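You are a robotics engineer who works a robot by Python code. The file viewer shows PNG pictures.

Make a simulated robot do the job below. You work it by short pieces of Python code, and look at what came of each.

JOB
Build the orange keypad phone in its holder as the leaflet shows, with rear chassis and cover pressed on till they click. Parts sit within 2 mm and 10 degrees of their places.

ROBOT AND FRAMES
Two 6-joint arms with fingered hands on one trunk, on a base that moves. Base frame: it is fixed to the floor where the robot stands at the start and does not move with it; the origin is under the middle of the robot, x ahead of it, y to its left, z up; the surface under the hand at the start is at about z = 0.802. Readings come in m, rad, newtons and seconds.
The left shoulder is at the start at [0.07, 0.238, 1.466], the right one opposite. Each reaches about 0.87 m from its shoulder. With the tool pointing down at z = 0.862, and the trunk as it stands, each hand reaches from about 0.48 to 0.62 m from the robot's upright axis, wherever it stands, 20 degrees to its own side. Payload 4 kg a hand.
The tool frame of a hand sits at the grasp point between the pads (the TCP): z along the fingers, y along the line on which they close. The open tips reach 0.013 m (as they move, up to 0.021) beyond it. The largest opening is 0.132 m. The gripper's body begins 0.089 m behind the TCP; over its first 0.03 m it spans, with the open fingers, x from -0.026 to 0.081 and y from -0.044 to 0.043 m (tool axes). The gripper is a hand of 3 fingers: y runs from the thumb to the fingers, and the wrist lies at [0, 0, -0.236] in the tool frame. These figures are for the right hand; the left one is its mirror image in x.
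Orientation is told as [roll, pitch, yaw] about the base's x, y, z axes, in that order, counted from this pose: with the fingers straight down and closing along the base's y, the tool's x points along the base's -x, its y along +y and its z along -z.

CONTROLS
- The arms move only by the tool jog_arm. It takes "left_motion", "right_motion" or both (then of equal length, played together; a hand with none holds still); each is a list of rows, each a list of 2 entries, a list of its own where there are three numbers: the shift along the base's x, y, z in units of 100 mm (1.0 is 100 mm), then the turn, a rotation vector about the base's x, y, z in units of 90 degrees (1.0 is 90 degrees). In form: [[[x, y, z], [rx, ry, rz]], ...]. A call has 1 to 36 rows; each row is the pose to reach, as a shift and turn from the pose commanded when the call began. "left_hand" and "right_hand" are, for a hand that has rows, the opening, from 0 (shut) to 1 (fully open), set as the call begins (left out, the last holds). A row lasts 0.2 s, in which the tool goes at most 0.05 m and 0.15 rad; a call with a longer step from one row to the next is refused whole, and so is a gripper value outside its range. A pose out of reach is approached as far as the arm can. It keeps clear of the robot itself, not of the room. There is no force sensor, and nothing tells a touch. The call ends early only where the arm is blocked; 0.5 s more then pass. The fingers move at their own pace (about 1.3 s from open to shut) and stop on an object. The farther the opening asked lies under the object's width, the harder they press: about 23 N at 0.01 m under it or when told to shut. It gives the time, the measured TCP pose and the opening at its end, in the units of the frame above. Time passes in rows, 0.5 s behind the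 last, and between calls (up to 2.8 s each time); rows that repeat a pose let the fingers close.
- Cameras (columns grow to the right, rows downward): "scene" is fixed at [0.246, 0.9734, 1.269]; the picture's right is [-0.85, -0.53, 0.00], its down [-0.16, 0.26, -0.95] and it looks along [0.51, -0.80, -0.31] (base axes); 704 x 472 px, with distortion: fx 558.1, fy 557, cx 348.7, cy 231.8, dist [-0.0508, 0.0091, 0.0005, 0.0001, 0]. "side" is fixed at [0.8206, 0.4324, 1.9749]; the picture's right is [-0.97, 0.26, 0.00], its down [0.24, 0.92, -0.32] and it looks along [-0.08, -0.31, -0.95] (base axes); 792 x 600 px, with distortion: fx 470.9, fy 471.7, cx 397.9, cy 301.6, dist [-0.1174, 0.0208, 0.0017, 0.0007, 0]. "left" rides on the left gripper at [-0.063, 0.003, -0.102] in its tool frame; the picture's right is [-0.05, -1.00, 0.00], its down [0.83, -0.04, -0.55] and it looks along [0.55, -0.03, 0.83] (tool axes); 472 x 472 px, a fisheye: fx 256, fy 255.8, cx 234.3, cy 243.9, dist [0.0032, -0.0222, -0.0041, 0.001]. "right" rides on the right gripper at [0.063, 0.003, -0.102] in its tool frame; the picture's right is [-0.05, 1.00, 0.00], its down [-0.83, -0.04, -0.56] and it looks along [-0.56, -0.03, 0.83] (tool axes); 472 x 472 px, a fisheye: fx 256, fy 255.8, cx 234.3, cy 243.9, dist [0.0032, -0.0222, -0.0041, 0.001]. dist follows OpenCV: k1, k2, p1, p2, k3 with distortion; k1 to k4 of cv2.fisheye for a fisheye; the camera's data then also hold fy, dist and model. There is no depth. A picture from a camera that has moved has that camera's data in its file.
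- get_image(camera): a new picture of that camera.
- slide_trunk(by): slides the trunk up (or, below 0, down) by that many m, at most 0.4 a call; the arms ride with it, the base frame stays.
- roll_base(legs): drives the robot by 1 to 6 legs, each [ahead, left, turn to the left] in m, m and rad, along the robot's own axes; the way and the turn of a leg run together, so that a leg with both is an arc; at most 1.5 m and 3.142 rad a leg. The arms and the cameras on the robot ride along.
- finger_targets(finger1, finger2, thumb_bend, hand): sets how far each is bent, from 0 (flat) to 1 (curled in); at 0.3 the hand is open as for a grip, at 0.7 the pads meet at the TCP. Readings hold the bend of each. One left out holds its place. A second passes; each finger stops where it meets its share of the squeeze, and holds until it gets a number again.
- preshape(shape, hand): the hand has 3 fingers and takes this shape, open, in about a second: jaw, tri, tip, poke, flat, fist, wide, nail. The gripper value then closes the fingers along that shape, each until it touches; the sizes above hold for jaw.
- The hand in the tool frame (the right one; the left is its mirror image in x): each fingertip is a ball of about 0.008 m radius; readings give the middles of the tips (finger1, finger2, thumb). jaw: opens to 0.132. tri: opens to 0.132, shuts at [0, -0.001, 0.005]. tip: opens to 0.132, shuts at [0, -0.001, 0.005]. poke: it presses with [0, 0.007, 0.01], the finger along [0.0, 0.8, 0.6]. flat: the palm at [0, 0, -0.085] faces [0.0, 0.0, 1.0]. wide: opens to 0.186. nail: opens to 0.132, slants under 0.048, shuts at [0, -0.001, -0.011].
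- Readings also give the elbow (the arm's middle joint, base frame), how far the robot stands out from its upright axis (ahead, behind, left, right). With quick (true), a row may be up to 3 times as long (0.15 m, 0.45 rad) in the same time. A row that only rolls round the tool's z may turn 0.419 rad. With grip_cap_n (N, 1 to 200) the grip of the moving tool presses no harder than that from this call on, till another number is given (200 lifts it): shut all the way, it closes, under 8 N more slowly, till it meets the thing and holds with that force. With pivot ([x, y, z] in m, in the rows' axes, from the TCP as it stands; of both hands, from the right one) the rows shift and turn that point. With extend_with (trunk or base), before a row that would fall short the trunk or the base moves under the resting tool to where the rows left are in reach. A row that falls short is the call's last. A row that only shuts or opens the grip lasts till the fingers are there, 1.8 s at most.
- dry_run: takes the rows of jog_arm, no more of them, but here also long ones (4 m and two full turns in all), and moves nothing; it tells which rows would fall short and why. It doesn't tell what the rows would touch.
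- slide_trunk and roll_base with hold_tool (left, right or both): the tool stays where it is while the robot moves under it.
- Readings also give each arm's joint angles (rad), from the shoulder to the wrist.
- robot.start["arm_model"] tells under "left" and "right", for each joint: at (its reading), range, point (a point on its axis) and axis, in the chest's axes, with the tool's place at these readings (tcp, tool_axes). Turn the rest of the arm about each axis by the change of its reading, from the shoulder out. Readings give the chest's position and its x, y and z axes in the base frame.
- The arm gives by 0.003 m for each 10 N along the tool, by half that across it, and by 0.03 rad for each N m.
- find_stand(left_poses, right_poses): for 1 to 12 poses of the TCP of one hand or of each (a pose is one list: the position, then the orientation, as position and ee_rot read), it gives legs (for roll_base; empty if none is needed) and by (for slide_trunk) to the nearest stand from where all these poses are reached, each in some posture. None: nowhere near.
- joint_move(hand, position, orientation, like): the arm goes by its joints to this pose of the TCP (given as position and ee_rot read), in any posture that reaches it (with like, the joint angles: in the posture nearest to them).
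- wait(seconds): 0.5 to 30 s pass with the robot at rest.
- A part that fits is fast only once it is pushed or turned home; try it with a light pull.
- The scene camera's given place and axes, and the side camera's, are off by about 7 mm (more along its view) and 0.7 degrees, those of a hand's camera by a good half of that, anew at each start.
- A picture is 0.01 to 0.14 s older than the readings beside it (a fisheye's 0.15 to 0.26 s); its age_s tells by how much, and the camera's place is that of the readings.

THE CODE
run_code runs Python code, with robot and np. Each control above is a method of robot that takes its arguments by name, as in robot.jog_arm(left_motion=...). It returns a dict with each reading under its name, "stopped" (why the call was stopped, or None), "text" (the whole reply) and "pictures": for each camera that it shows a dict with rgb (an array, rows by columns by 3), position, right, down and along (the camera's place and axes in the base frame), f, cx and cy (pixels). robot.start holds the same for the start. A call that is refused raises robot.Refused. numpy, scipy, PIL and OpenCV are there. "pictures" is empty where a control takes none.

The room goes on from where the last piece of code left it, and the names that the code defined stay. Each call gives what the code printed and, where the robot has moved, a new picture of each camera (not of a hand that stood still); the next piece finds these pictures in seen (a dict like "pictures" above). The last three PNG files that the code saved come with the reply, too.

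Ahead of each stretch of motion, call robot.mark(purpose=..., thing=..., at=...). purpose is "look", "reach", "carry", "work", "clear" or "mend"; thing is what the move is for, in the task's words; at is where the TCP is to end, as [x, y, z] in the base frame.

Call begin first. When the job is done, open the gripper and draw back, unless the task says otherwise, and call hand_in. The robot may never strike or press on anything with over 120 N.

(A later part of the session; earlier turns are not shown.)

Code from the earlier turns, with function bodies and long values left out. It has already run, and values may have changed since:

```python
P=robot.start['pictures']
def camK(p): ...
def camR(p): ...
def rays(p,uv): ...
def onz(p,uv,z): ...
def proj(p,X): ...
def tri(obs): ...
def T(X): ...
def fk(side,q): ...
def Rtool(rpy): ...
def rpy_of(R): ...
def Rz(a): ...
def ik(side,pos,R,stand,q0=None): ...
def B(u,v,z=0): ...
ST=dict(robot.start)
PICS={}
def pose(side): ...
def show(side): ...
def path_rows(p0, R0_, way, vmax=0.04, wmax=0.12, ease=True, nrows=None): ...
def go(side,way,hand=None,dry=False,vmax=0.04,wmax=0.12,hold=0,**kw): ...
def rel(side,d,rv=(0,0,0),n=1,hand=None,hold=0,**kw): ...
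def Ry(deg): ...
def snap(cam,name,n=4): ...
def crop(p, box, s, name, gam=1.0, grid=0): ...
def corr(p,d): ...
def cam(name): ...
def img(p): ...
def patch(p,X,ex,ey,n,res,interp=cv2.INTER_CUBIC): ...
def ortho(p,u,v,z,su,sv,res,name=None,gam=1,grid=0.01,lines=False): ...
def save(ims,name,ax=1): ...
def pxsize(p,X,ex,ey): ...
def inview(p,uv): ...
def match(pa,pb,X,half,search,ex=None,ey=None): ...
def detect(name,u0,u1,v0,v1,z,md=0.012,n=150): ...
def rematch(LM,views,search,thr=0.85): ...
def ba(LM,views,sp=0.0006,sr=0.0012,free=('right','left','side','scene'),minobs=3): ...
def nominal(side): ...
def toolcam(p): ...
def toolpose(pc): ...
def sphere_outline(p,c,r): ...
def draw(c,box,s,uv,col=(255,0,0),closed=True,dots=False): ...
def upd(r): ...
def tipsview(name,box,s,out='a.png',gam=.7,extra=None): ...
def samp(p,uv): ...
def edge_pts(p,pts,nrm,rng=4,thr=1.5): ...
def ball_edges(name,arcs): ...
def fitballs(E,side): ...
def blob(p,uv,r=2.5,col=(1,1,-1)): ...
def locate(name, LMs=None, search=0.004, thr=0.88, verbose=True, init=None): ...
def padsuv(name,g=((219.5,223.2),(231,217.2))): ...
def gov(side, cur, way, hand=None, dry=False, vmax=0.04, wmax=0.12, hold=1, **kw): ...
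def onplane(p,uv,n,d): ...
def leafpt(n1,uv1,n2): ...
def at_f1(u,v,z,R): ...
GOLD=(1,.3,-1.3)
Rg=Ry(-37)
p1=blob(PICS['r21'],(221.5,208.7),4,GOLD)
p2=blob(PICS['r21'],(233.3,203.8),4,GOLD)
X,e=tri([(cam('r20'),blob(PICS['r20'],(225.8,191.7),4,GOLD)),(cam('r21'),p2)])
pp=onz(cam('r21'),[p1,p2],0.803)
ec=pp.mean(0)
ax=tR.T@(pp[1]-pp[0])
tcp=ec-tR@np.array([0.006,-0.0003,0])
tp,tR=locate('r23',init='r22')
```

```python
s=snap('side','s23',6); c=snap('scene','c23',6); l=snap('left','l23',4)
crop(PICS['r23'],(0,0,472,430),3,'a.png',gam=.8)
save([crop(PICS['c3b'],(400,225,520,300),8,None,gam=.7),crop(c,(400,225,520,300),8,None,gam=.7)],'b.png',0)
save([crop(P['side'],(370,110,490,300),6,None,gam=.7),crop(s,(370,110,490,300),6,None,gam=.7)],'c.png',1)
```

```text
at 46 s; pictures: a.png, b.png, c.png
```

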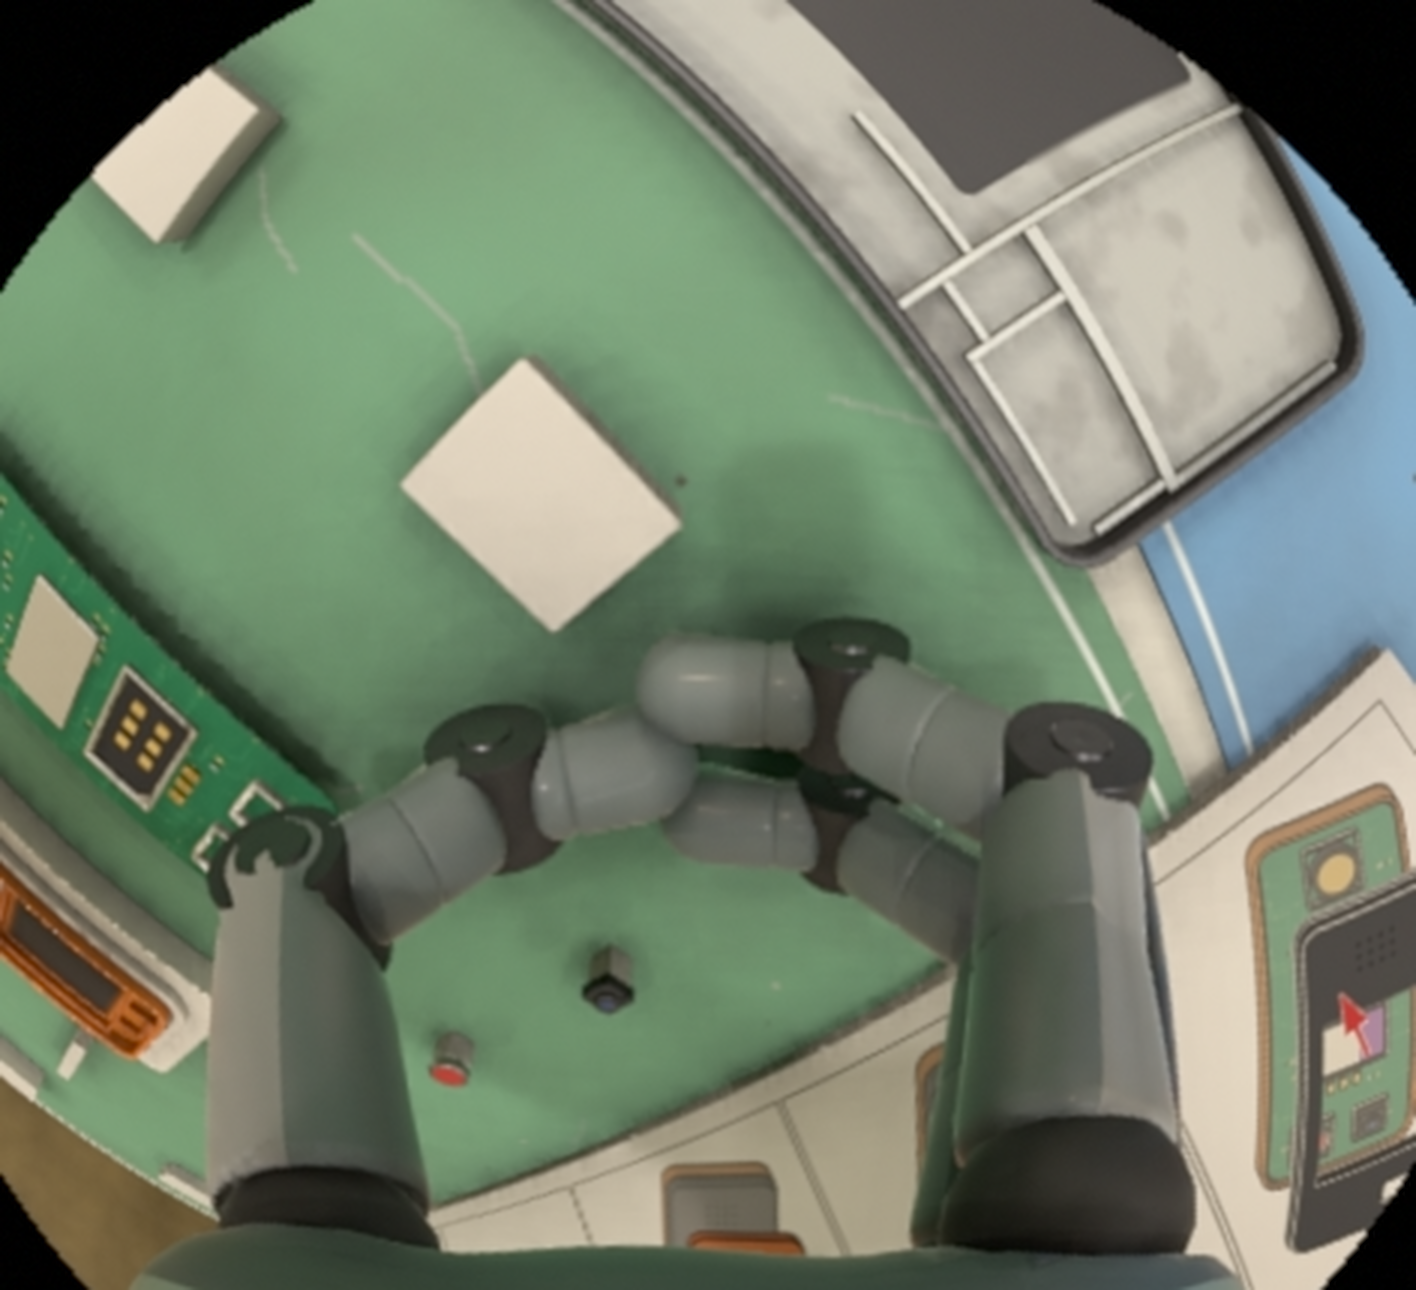

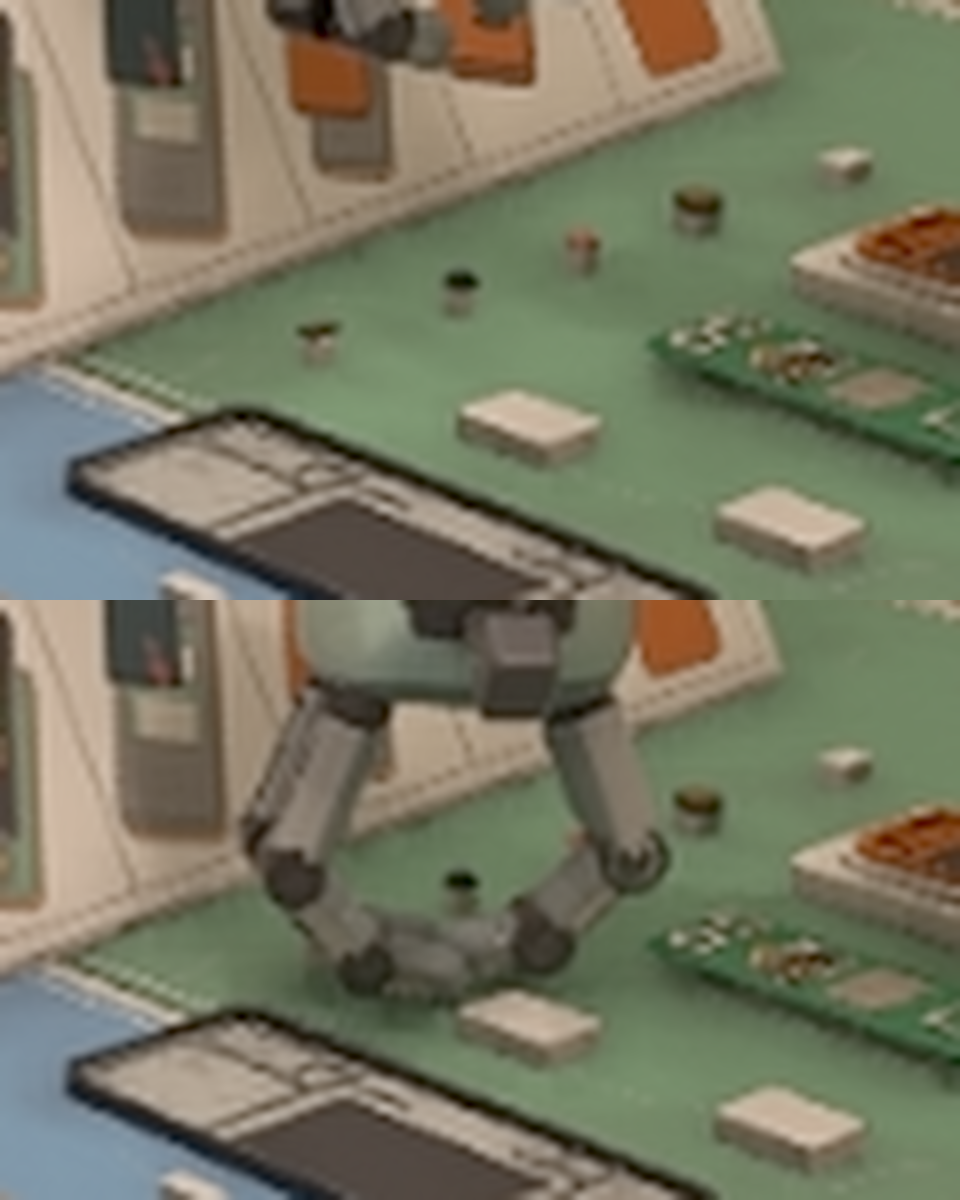

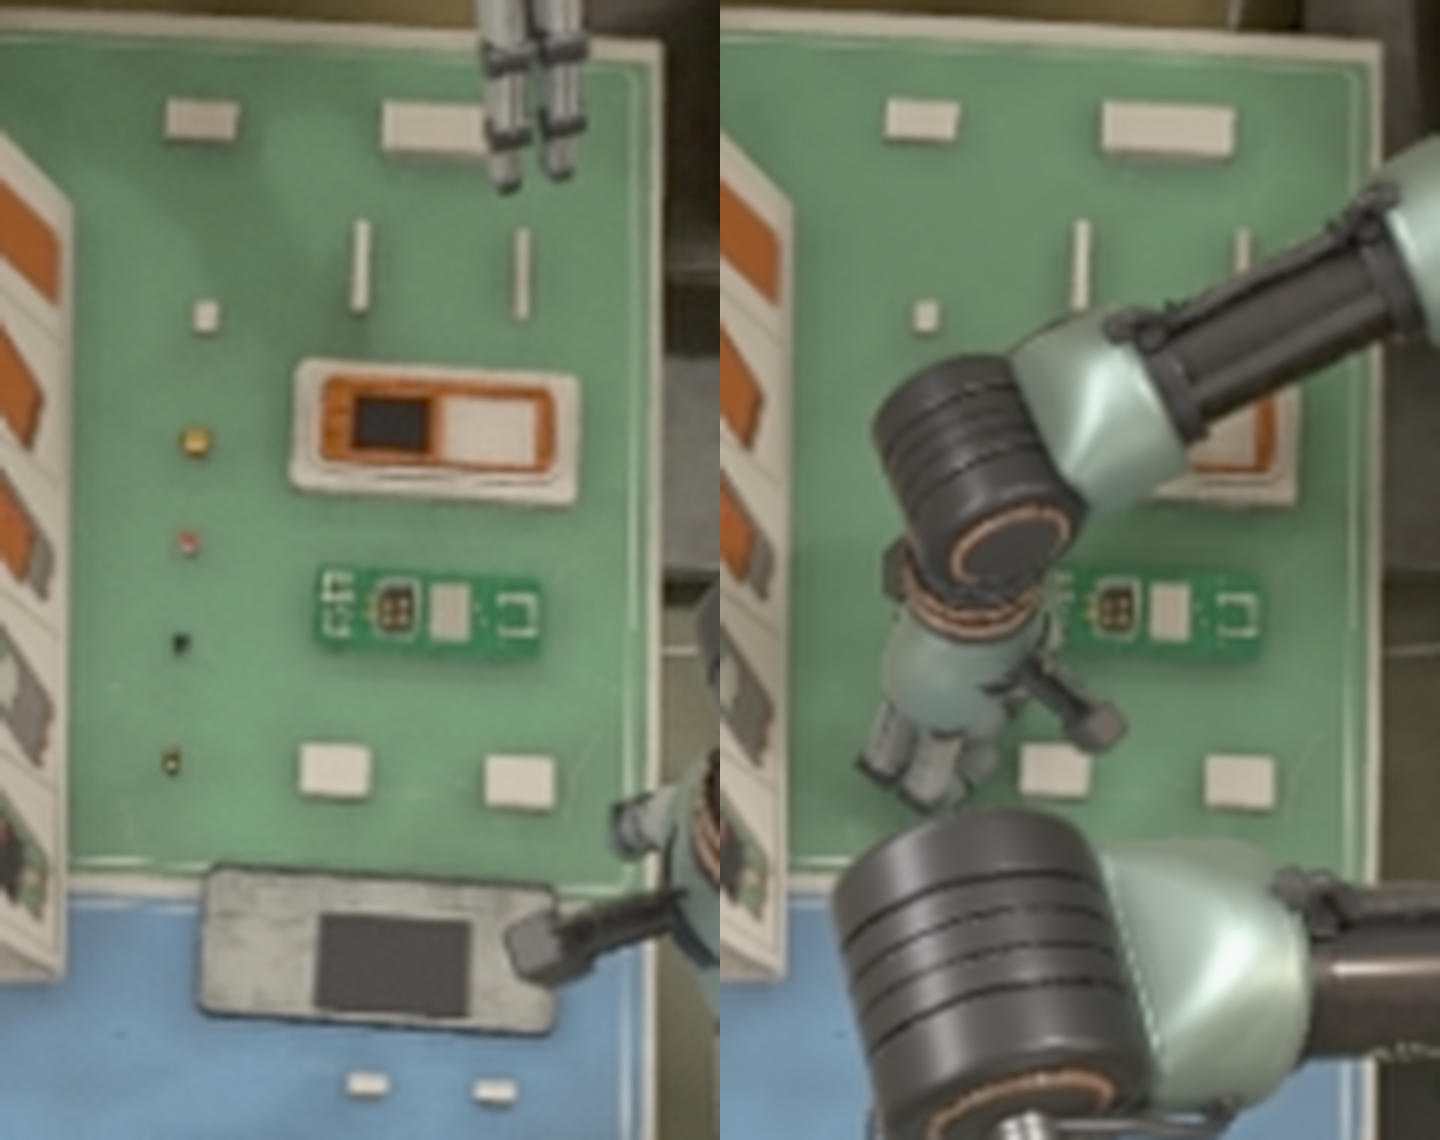

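```python
rel('right',[0,0,0.012],n=3,hold=2)
p=snap('right','r24'); tp,tR=locate('r24',init='r23'); print(ST['right_fingertips'])
c=snap('scene','c24',6)
tipsview('r24',(170,180,290,290),10,gam=.6)
crop(c,(425,240,490,285),18,'b.png',gam=.6,grid=5)
```

```text
right pos [ 0.6434 -0.1325  0.8112] T [0.6518 0.0819 0.8112] rpy [  0.3   0.  -56. ] w 0.0003 q [0.248, -0.131, 0.0, 1.037, -0.129, -1.281, -0.525] base [0.1684, 0.0356, 0.0] chest 1.4666 t 47.2
r24 n 74 med 0.19 adj [-0.0007 -0.0009  0.0021 -0.0021 -0.0004  0.002 ] tool T [0.6514 0.08   0.8087] rpy [  0.2    0.17 -55.96]
[[0.012, 0.0032, -0.0112], [-0.0123, 0.004, -0.0124], [-0.0006, -0.006, -0.0128]]
at 47 s; pictures: scene, right, side, a.png, b.png
```

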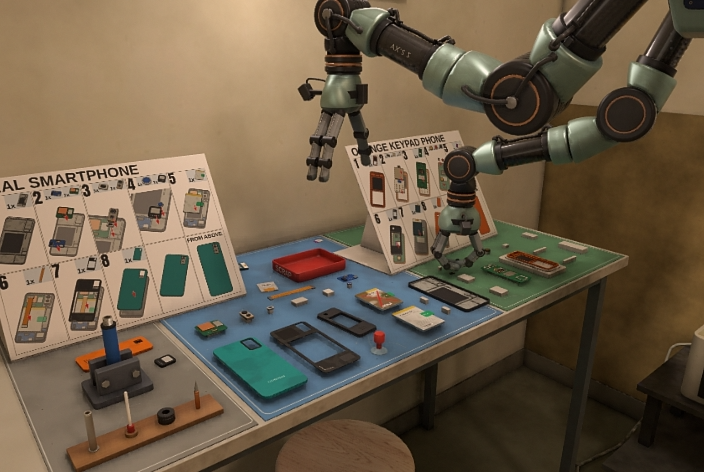

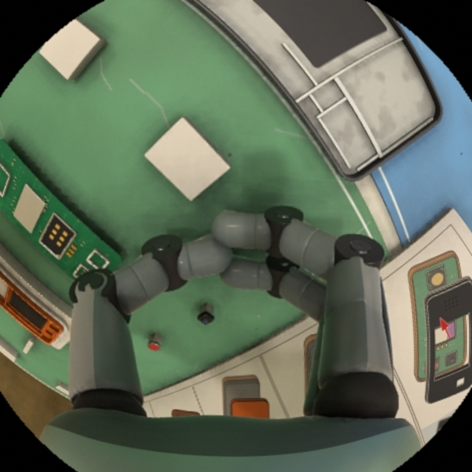

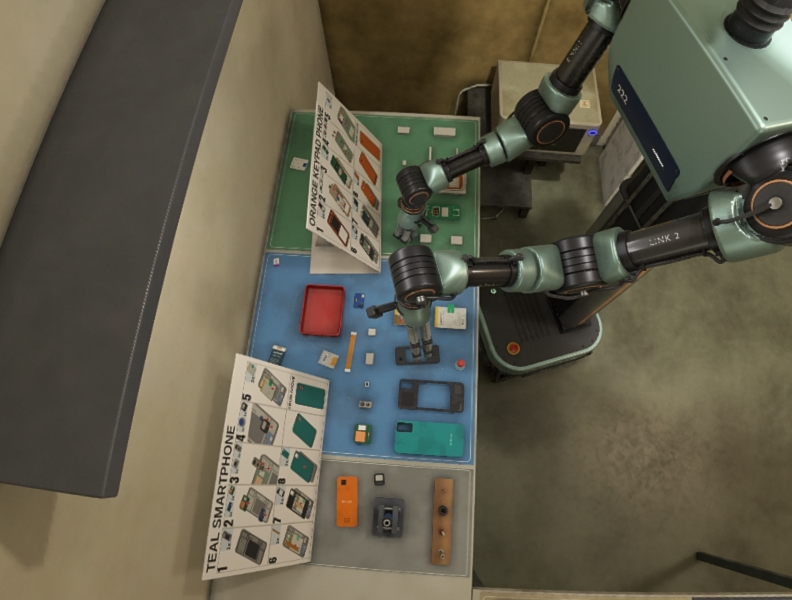

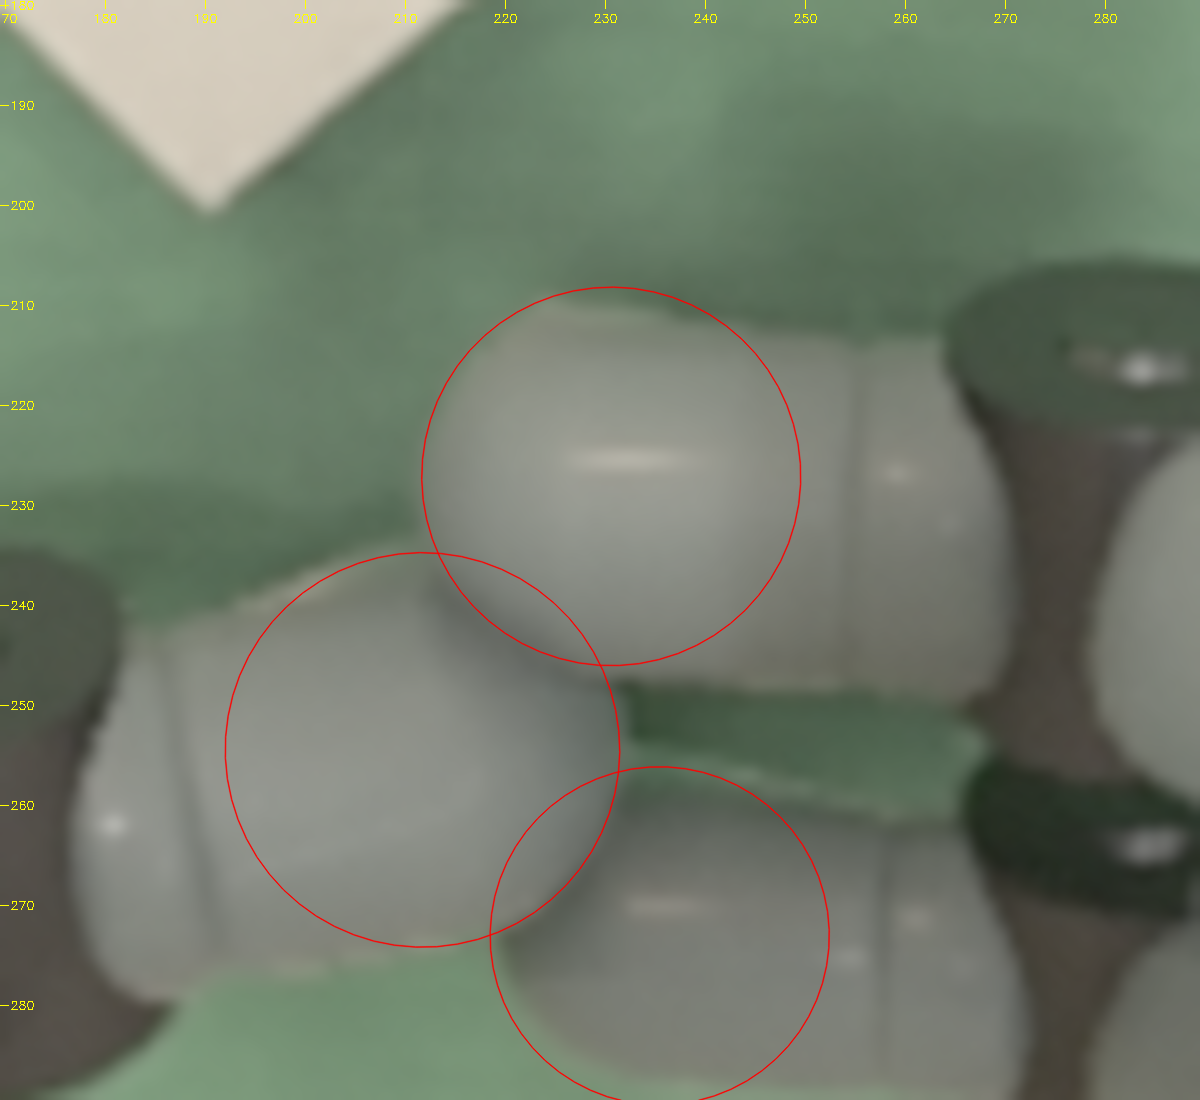

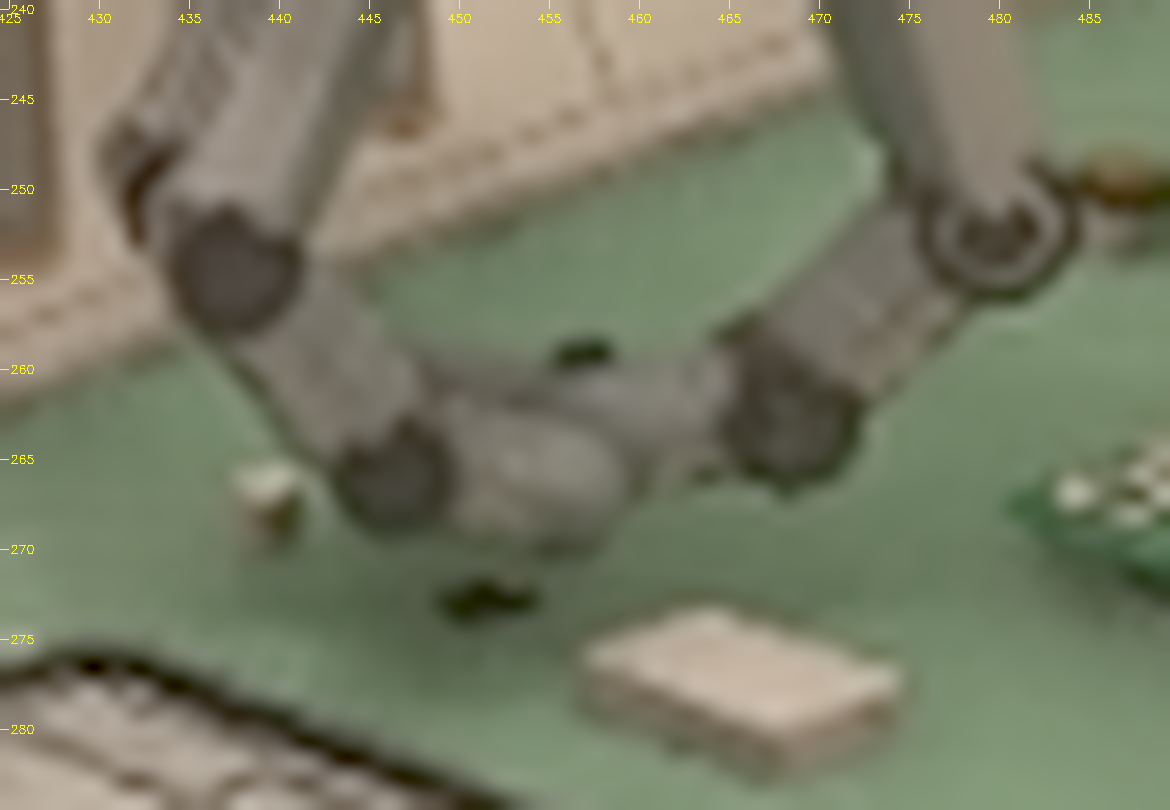

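```python
X=onz(cam('c24'),(451.6,273),0.8015); print(T(X),tR.T@(X-tp))
rel('right',[0,0,0],hand=0.2,hold=6)
upd(robot.wait(seconds=0.5))
p=snap('right','r25'); tp,tR=locate('r25',init='r24'); print(ST['right_fingertips'])
c=snap('scene','c25',6)
tipsview('r25',(150,180,310,290),8,gam=.6)
crop(c,(420,235,495,285),16,'b.png',gam=.6,grid=5)
```

```text
[0.6533 0.0885 0.8015] [0.0036 0.0079 0.0073]
right pos [ 0.6435 -0.1325  0.8113] T [0.6519 0.0819 0.8113] rpy [  0.3   0.  -56. ] w 0.0258 q [0.248, -0.131, 0.0, 1.035, -0.129, -1.281, -0.525] base [0.1684, 0.0356, 0.0] chest 1.4666 t 49.6
r25 n 70 med 0.17 adj [-0.001  -0.0009  0.0018 -0.0017  0.0002  0.0024] tool T [0.6512 0.0797 0.809 ] rpy [  0.16   0.14 -55.96]
[[0.0118, 0.0203, -0.0095], [-0.0118, 0.0202, -0.0112], [0.0004, -0.022, -0.0123]]
at 50 s; pictures: scene, right, side, a.png, b.png
```

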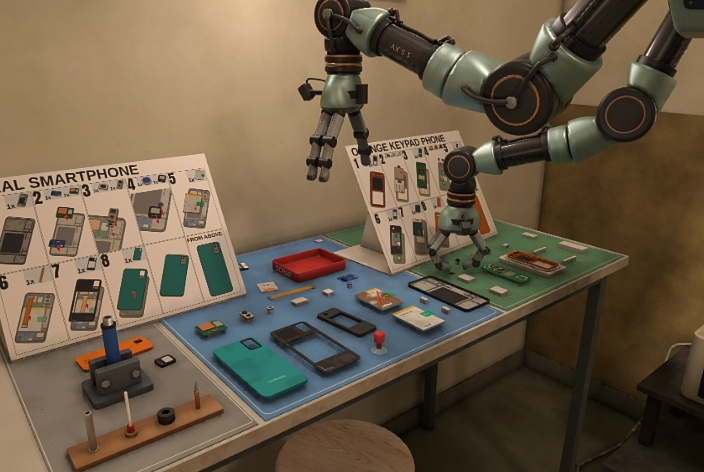

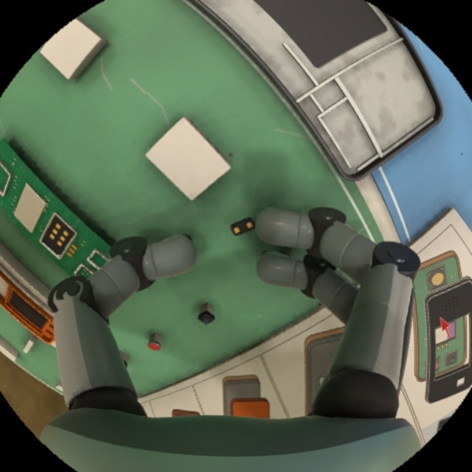

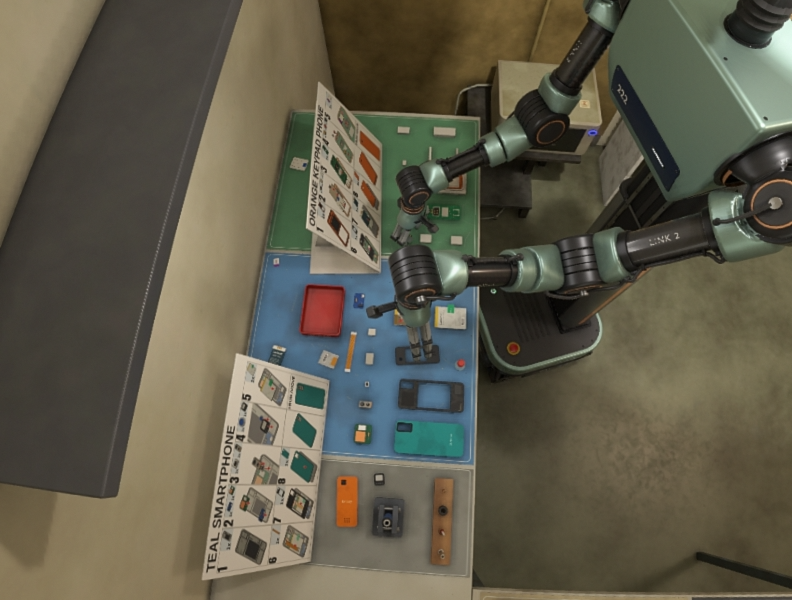

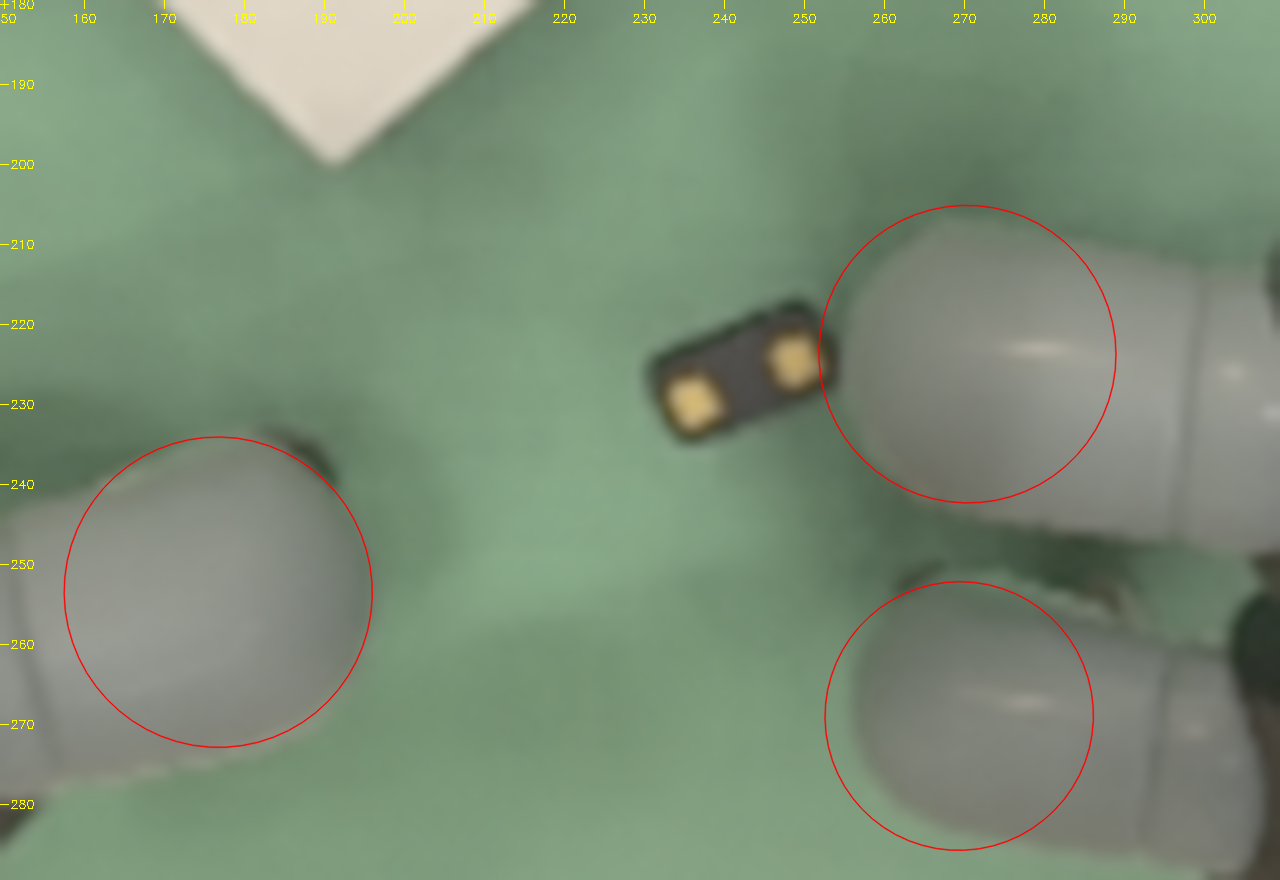

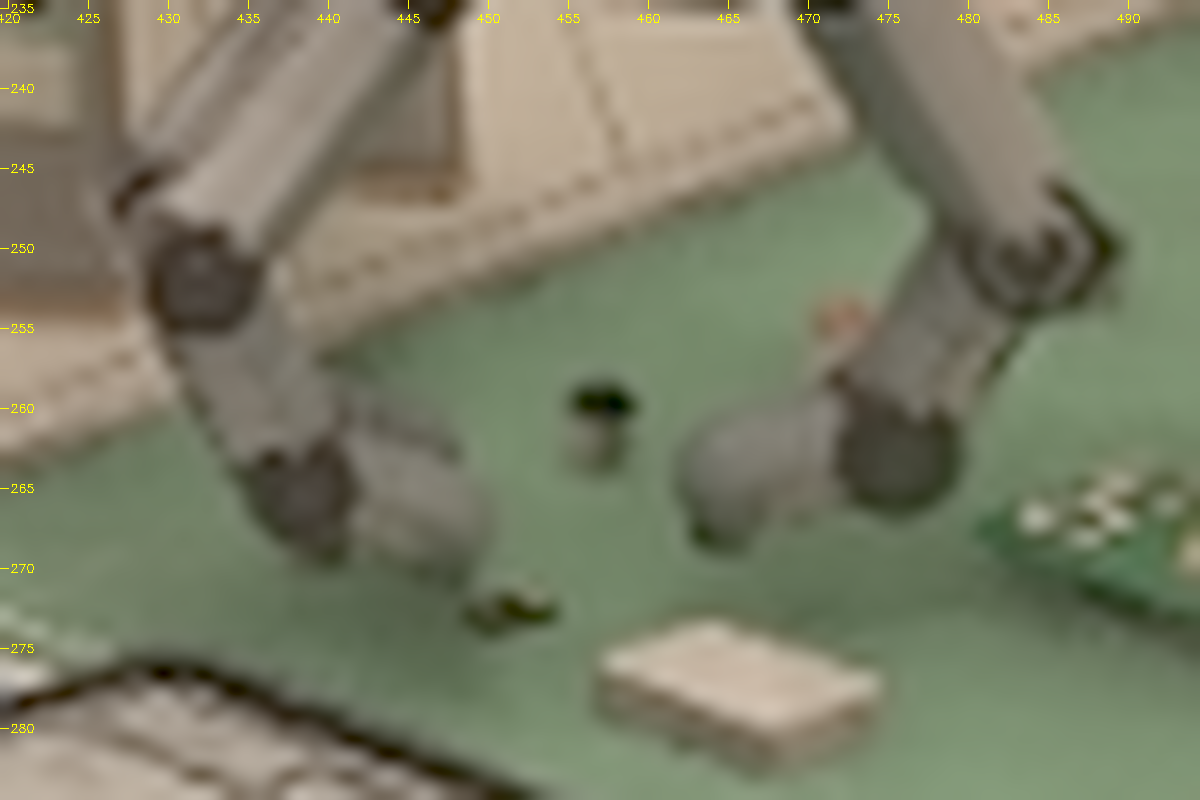

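```python
t23,R23=toolpose(cam('r23')); t22,R22=toolpose(cam('r22'))
pp=onz(cam('r25'),[blob(PICS['r25'],(236,229.7),4,GOLD),blob(PICS['r25'],(248.7,224.5),4,GOLD)],0.8028); ec2=pp.mean(0)
print('new',T(ec2),'in r23 tool',R23.T@(ec2-t23),'old in r23',R23.T@(ec-t23))
X,e=tri([(cam('r21'),p1),(cam('r22'),blob(PICS['r22'],(214,233.8),4,GOLD))]); print(T(X),e)
X,e=tri([(cam('r21'),p2),(cam('r22'),blob(PICS['r22'],(227.7,228.7),4,GOLD))]); print(T(X),e)
save([crop(PICS['r24'],(50,190,410,320),4,None,gam=.55,grid=10),crop(PICS['r25'],(50,190,410,320),4,None,gam=.55,grid=10)],'a.png',0)
```

```text
new [0.6549 0.0875 0.8028] in r23 tool [ 0.002   0.007  -0.0049] old in r23 [ 0.0046 -0.0006 -0.0051]
[0.6474 0.0793 0.8023] [array([-0., -0.]), array([0., 0.])]
[0.6493 0.0862 0.8025] [array([-0., -0.]), array([0., 0.])]
at 50 s; pictures: a.png
```

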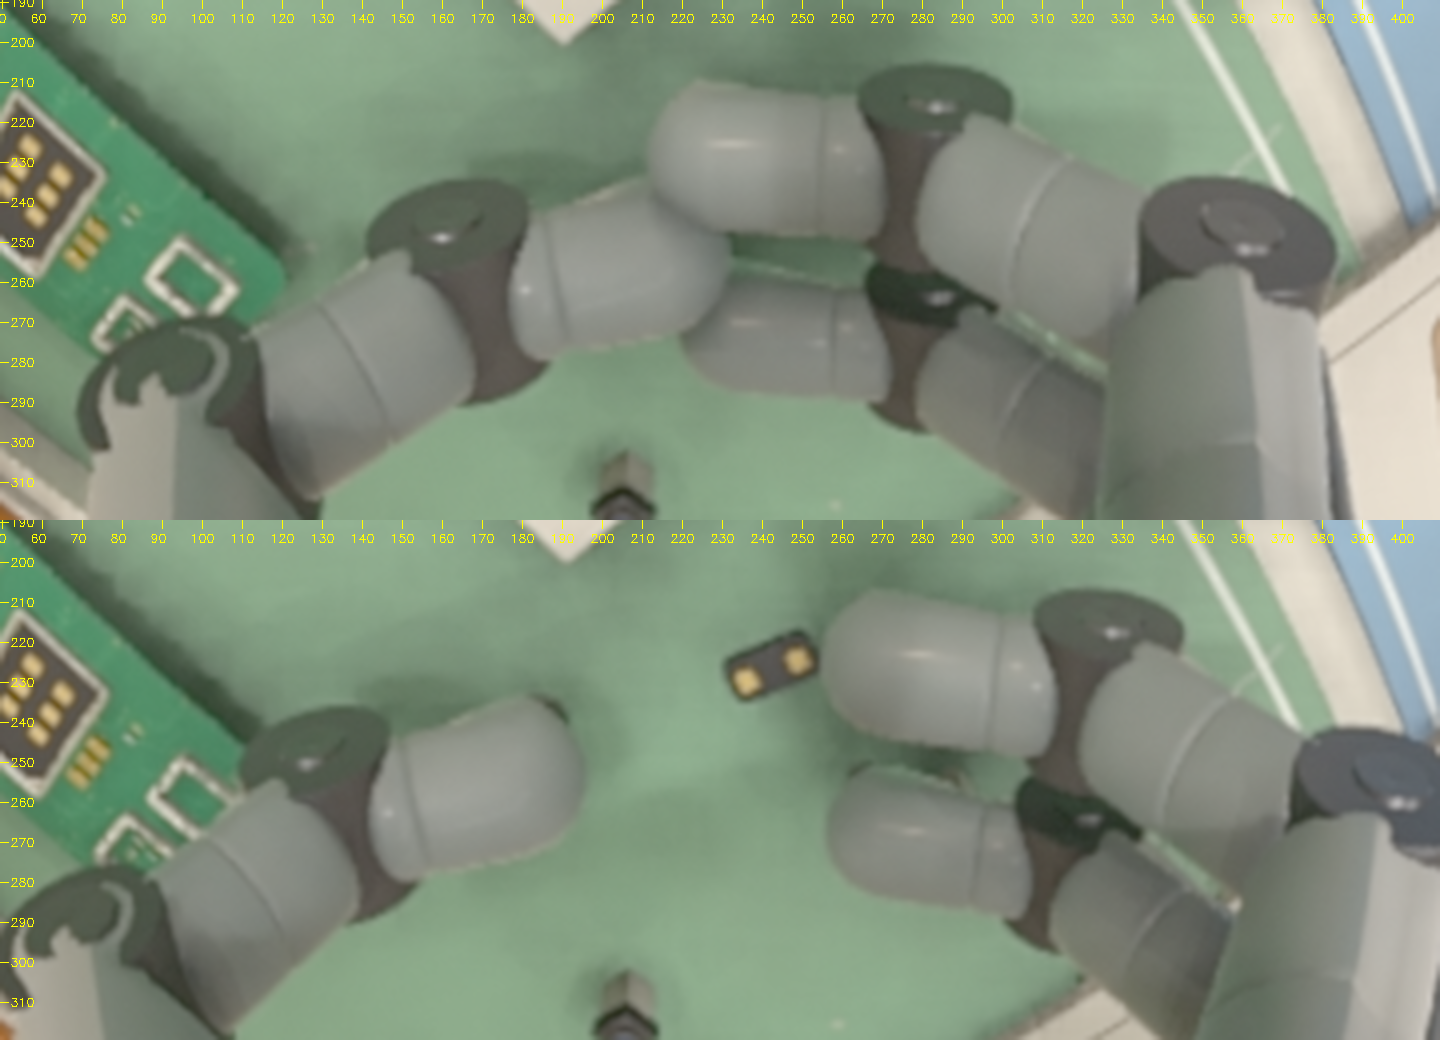

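```python
for rn,cn,ru,cu in (('r24','c24',[(283.3,215.3),(161.3,246),(359,247),(92,284.5)],[(446.2,266),(468.3,263.3),(437.5,254.5),(480,252.5)]),
                    ('r25','c25',[(326.5,217.3),(128.2,248),(397,256),(67.5,291)],[(438.3,265.3),(475.7,263),(432,252),(484,251)])):
    t_,R_=toolpose(cam(rn))
    for a,b in zip(ru,cu):
        X,e=tri([(cam(rn),np.array(a)),(cam(cn),np.array(b))]); print(rn,(R_.T@(X-t_)*1000).round(1),e)
    print(PICS[rn]['st']['right_fingertips'])
ax=tR.T@(pp[1]-pp[0]); print(np.degrees(np.arctan2(ax[0],ax[1])))
```

```text
r24 [ 18.7  24.6 -15.3] [array([-0.1, -0. ]), array([-0., -0.])]
r24 [  8.1 -26.5 -17.3] [array([ 0.1, -0. ]), array([ 0., -0.])]
r24 [ 20.5  45.5 -42.5] [array([0.2, 0.2]), array([0., 0.])]
r24 [  8.2 -50.  -42.1] [array([-1. ,  0.5]), array([-0.2,  0.1])]
[[0.012, 0.0032, -0.0112], [-0.0123, 0.004, -0.0124], [-0.0006, -0.006, -0.0128]]
r25 [ 18.   42.3 -16.7] [array([-0.5, -0.3]), array([-0.1, -0.1])]
r25 [  8.  -42.4 -17.5] [array([-0.3,  0.1]), array([-0.1,  0. ])]
r25 [ 20.  58. -48.] [array([0., 0.]), array([0., 0.])]
r25 [  9.1 -58.6 -46.4] [array([ 1.1, -0.9]), array([ 0.2, -0.2])]
[[0.0118, 0.0203, -0.0095], [-0.0118, 0.0202, -0.0112], [0.0004, -0.022, -0.0123]]
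22.282244448919492
at 50 s; pictures: none, as the robot has not moved
```

```python
print('block corners',T(onz(cam('r25'),[(191.3,200.5),(231,155.5),(146,155)],0.8073)))
pp=onz(cam('r25'),[blob(PICS['r25'],(236,229.7),4,GOLD),blob(PICS['r25'],(248.7,224.5),4,GOLD)],0.8024); ec=pp.mean(0); d_=T(pp[1]-pp[0]); ang=np.degrees(np.arctan2(d_[1],d_[0])); print(T(ec),ang)
Rg=Ry(ang-90+7); tcp=ec-Rg@np.array([-0.0061,-0.0003,0]); tcp[2]=0.8065
gov('right',(tp,tR),[(tcp,Rg)],vmax=0.005,wmax=0.12,hand=0.10,hold=4)
upd(robot.wait(seconds=0.5))
p=snap('right','r26'); tp,tR=locate('r26',init='r25'); print(ST['right_fingertips'],'ear in tool',tR.T@(ec-tp))
tipsview('r26',(150,190,310,300),8,gam=.6)
```

```text
block corners [[0.6266 0.0802 0.8073]
 [0.6226 0.1075 0.8073]
 [0.5972 0.0805 0.8073]]
[0.6551 0.0873 0.8024] 75.1204920833368
right pos [ 0.6465 -0.124   0.8097] T [0.652  0.091  0.8097] rpy [  0.   -0.1 -26.6] w 0.0131 q [0.264, -0.147, 0.0, 1.005, -0.148, -1.272, -1.026] base [0.1684, 0.0356, 0.0] chest 1.4666 t 52.2
r26 n 69 med 0.19 adj [-0.0016 -0.0021  0.0013 -0.0016 -0.0003 -0.0014] tool T [0.6506 0.0887 0.8082] rpy [ -0.03   0.13 -26.54]
[[0.0112, 0.0152, -0.0107], [-0.0118, 0.0153, -0.0114], [0.0006, -0.0149, -0.012]] ear in tool [-0.0046 -0.0007  0.0058]
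at 53 s; pictures: scene, right, side, a.png
```

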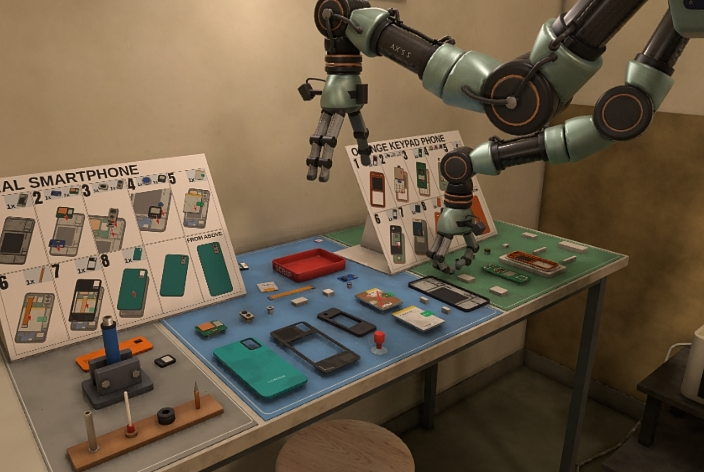

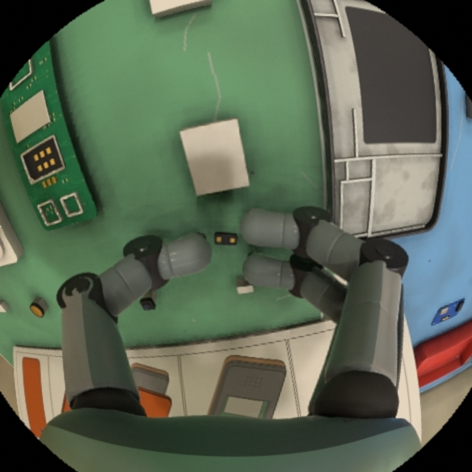

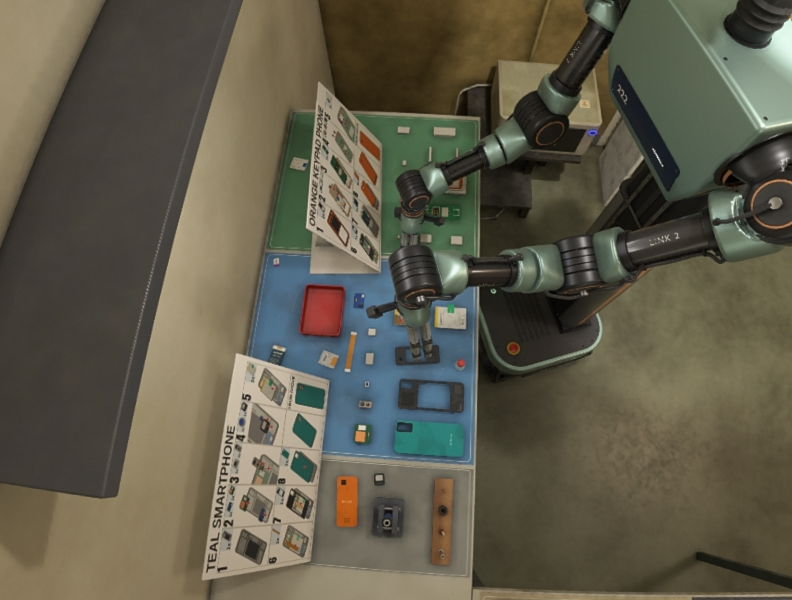

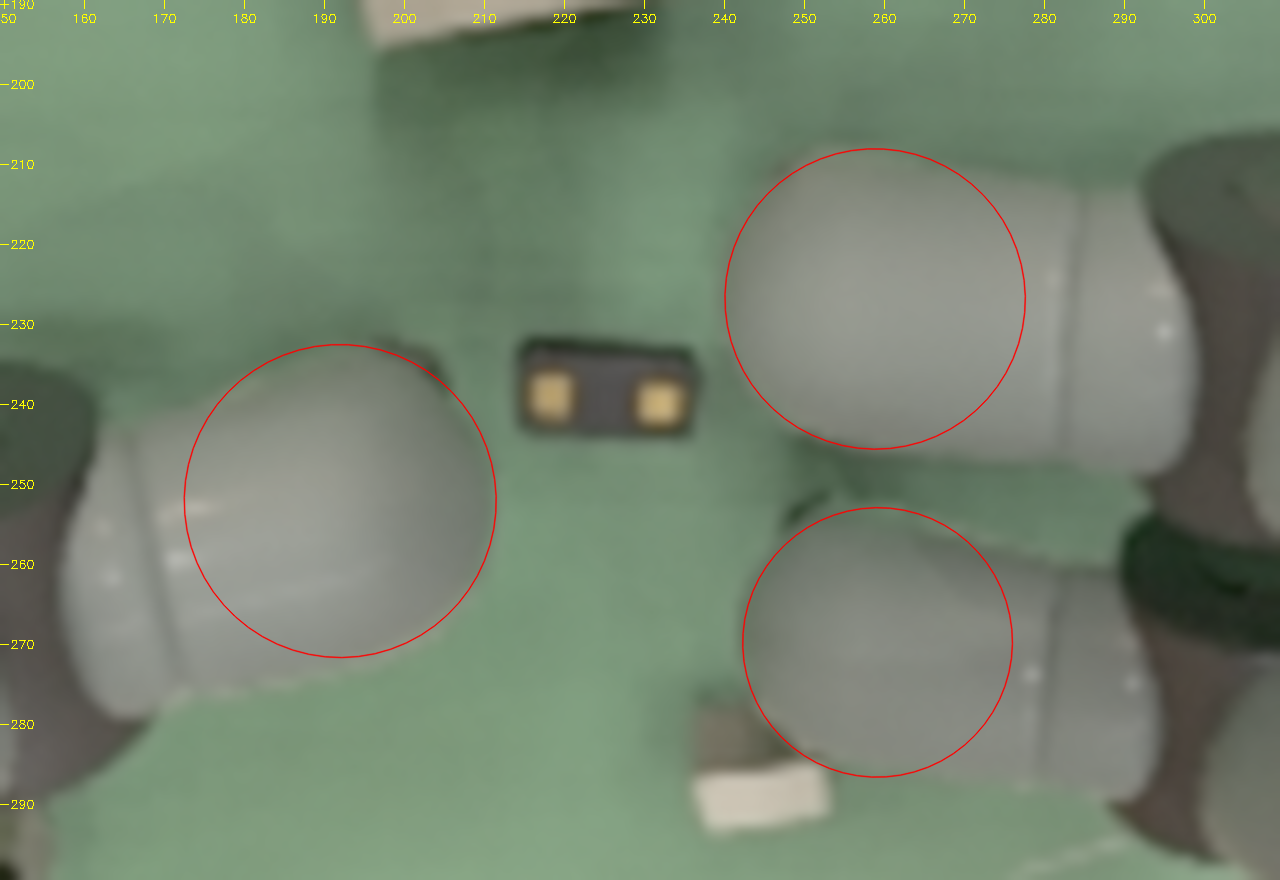

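```python
rel('right',tR@np.array([0.0015,-0.0004,0.0104]),n=2,hold=3)
p=snap('right','r27'); tp,tR=locate('r27',init='r26'); print(ST['right_fingertips'],'ear in tool',tR.T@(ec-tp))
tipsview('r27',(170,200,290,290),10,gam=.6)
```

```text
right pos [ 0.6453 -0.1245  0.7991] T [0.651  0.0901 0.7991] rpy [  0.   -0.2 -26.6] w 0.0132 q [0.281, -0.143, 0.0, 0.946, -0.147, -1.229, -1.019] base [0.1684, 0.0356, 0.0] chest 1.4666 t 53.8
r27 n 60 med 0.23 adj [-0.0005 -0.0018  0.0018 -0.0025  0.0005  0.0017] tool T [0.6504 0.0884 0.7976] rpy [ -0.03   0.11 -26.53]
[[0.0112, 0.0152, -0.0107], [-0.0118, 0.0153, -0.0114], [0.0006, -0.0149, -0.012]] ear in tool [-0.0048 -0.0004 -0.0048]
at 54 s; pictures: scene, right, side, a.png
```

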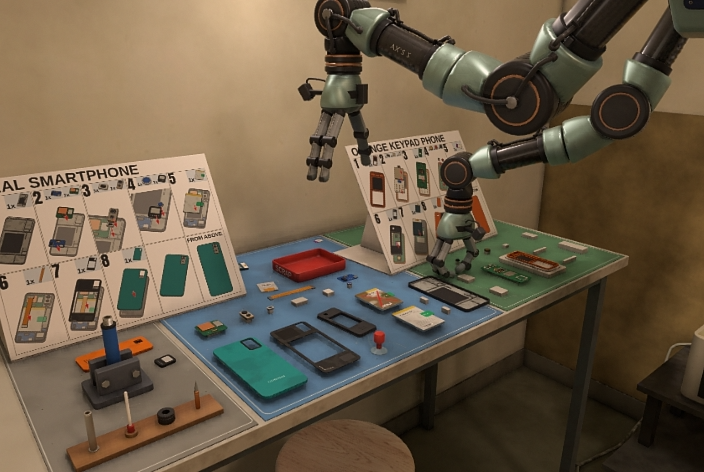

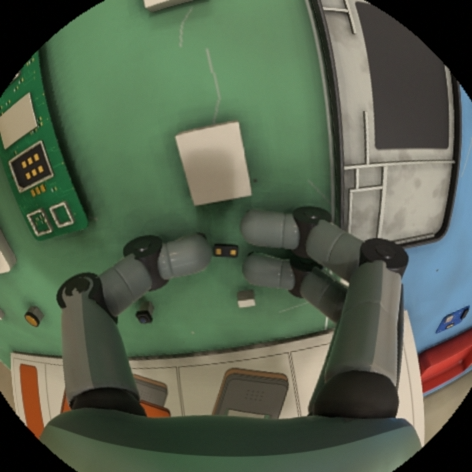

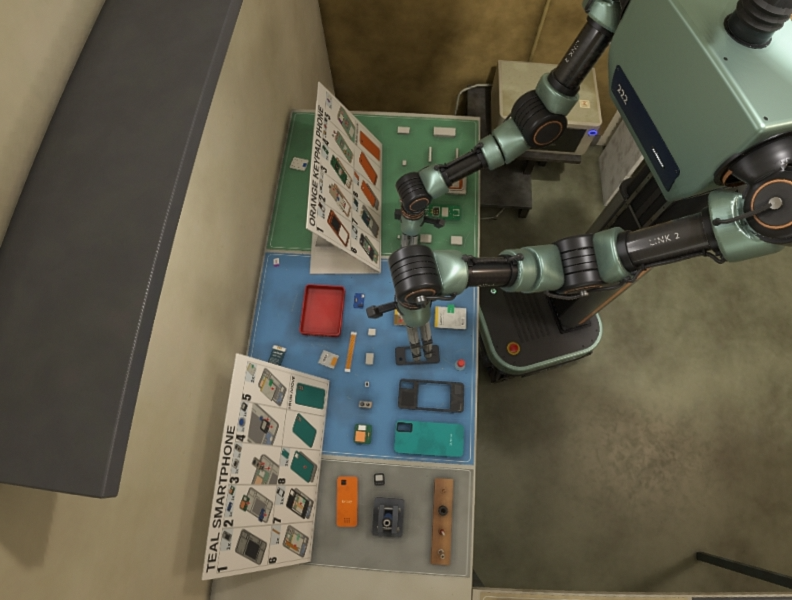

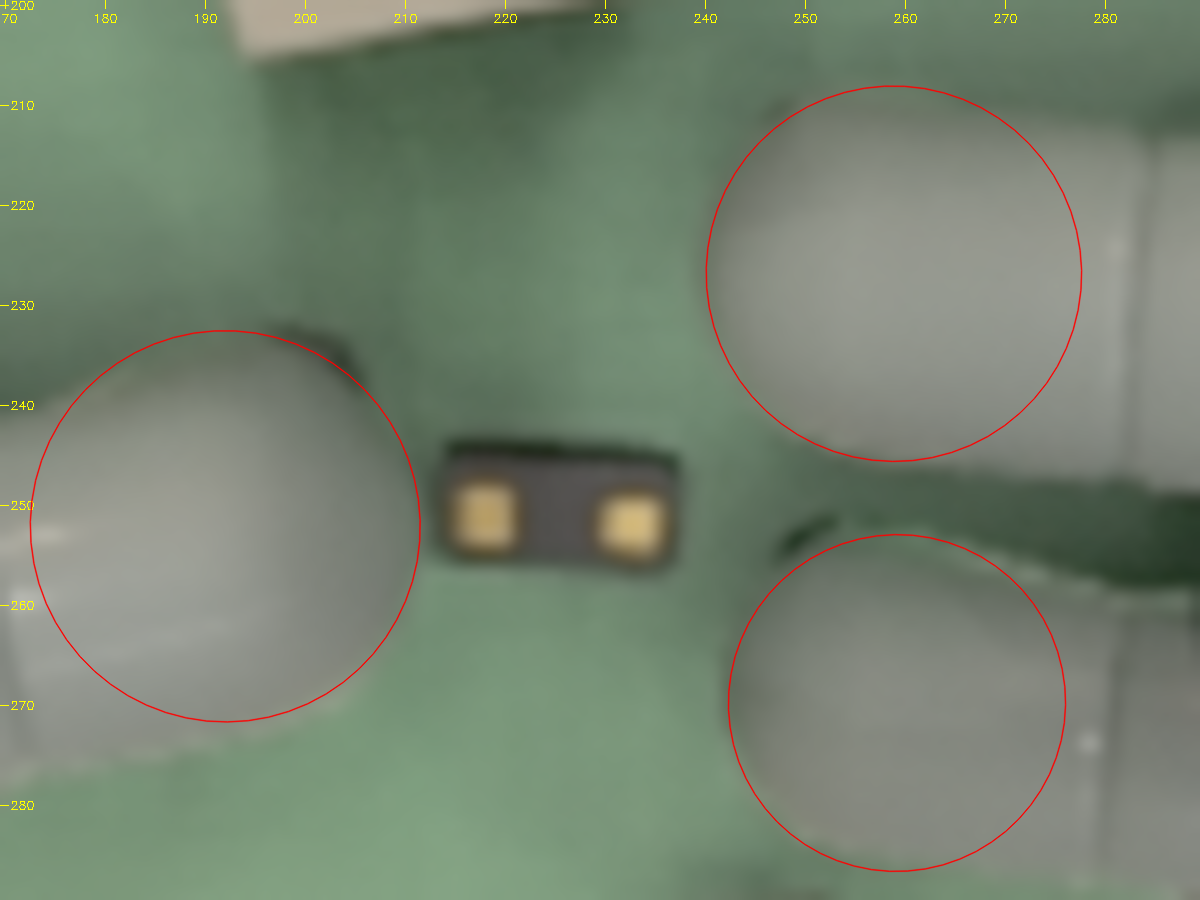

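```python
rel('right',[0,0,-0.0015],n=1,hold=2)
p=snap('right','r28'); tp,tR=locate('r28',init='r27'); print(ST['right_fingertips'],'ear in tool',tR.T@(ec-tp))
tipsview('r28',(170,200,290,290),10,gam=.6)
```

```text
right pos [ 0.6453 -0.1241  0.7986] T [0.6509 0.0905 0.7986] rpy [  0.   -0.2 -26.6] w 0.0135 q [0.283, -0.143, 0.0, 0.942, -0.147, -1.227, -1.019] base [0.1684, 0.0356, 0.0] chest 1.4666 t 54.5
r28 n 60 med 0.23 adj [-0.0008 -0.0019  0.0017 -0.0029  0.0005  0.0015] tool T [0.6499 0.0885 0.7971] rpy [ -0.01   0.13 -26.52]
[[0.0125, 0.0137, -0.0105], [-0.0118, 0.0139, -0.0109], [-0.0006, -0.016, -0.0124]] ear in tool [-0.0052 -0.0005 -0.0053]
at 55 s; pictures: scene, side, a.png
```

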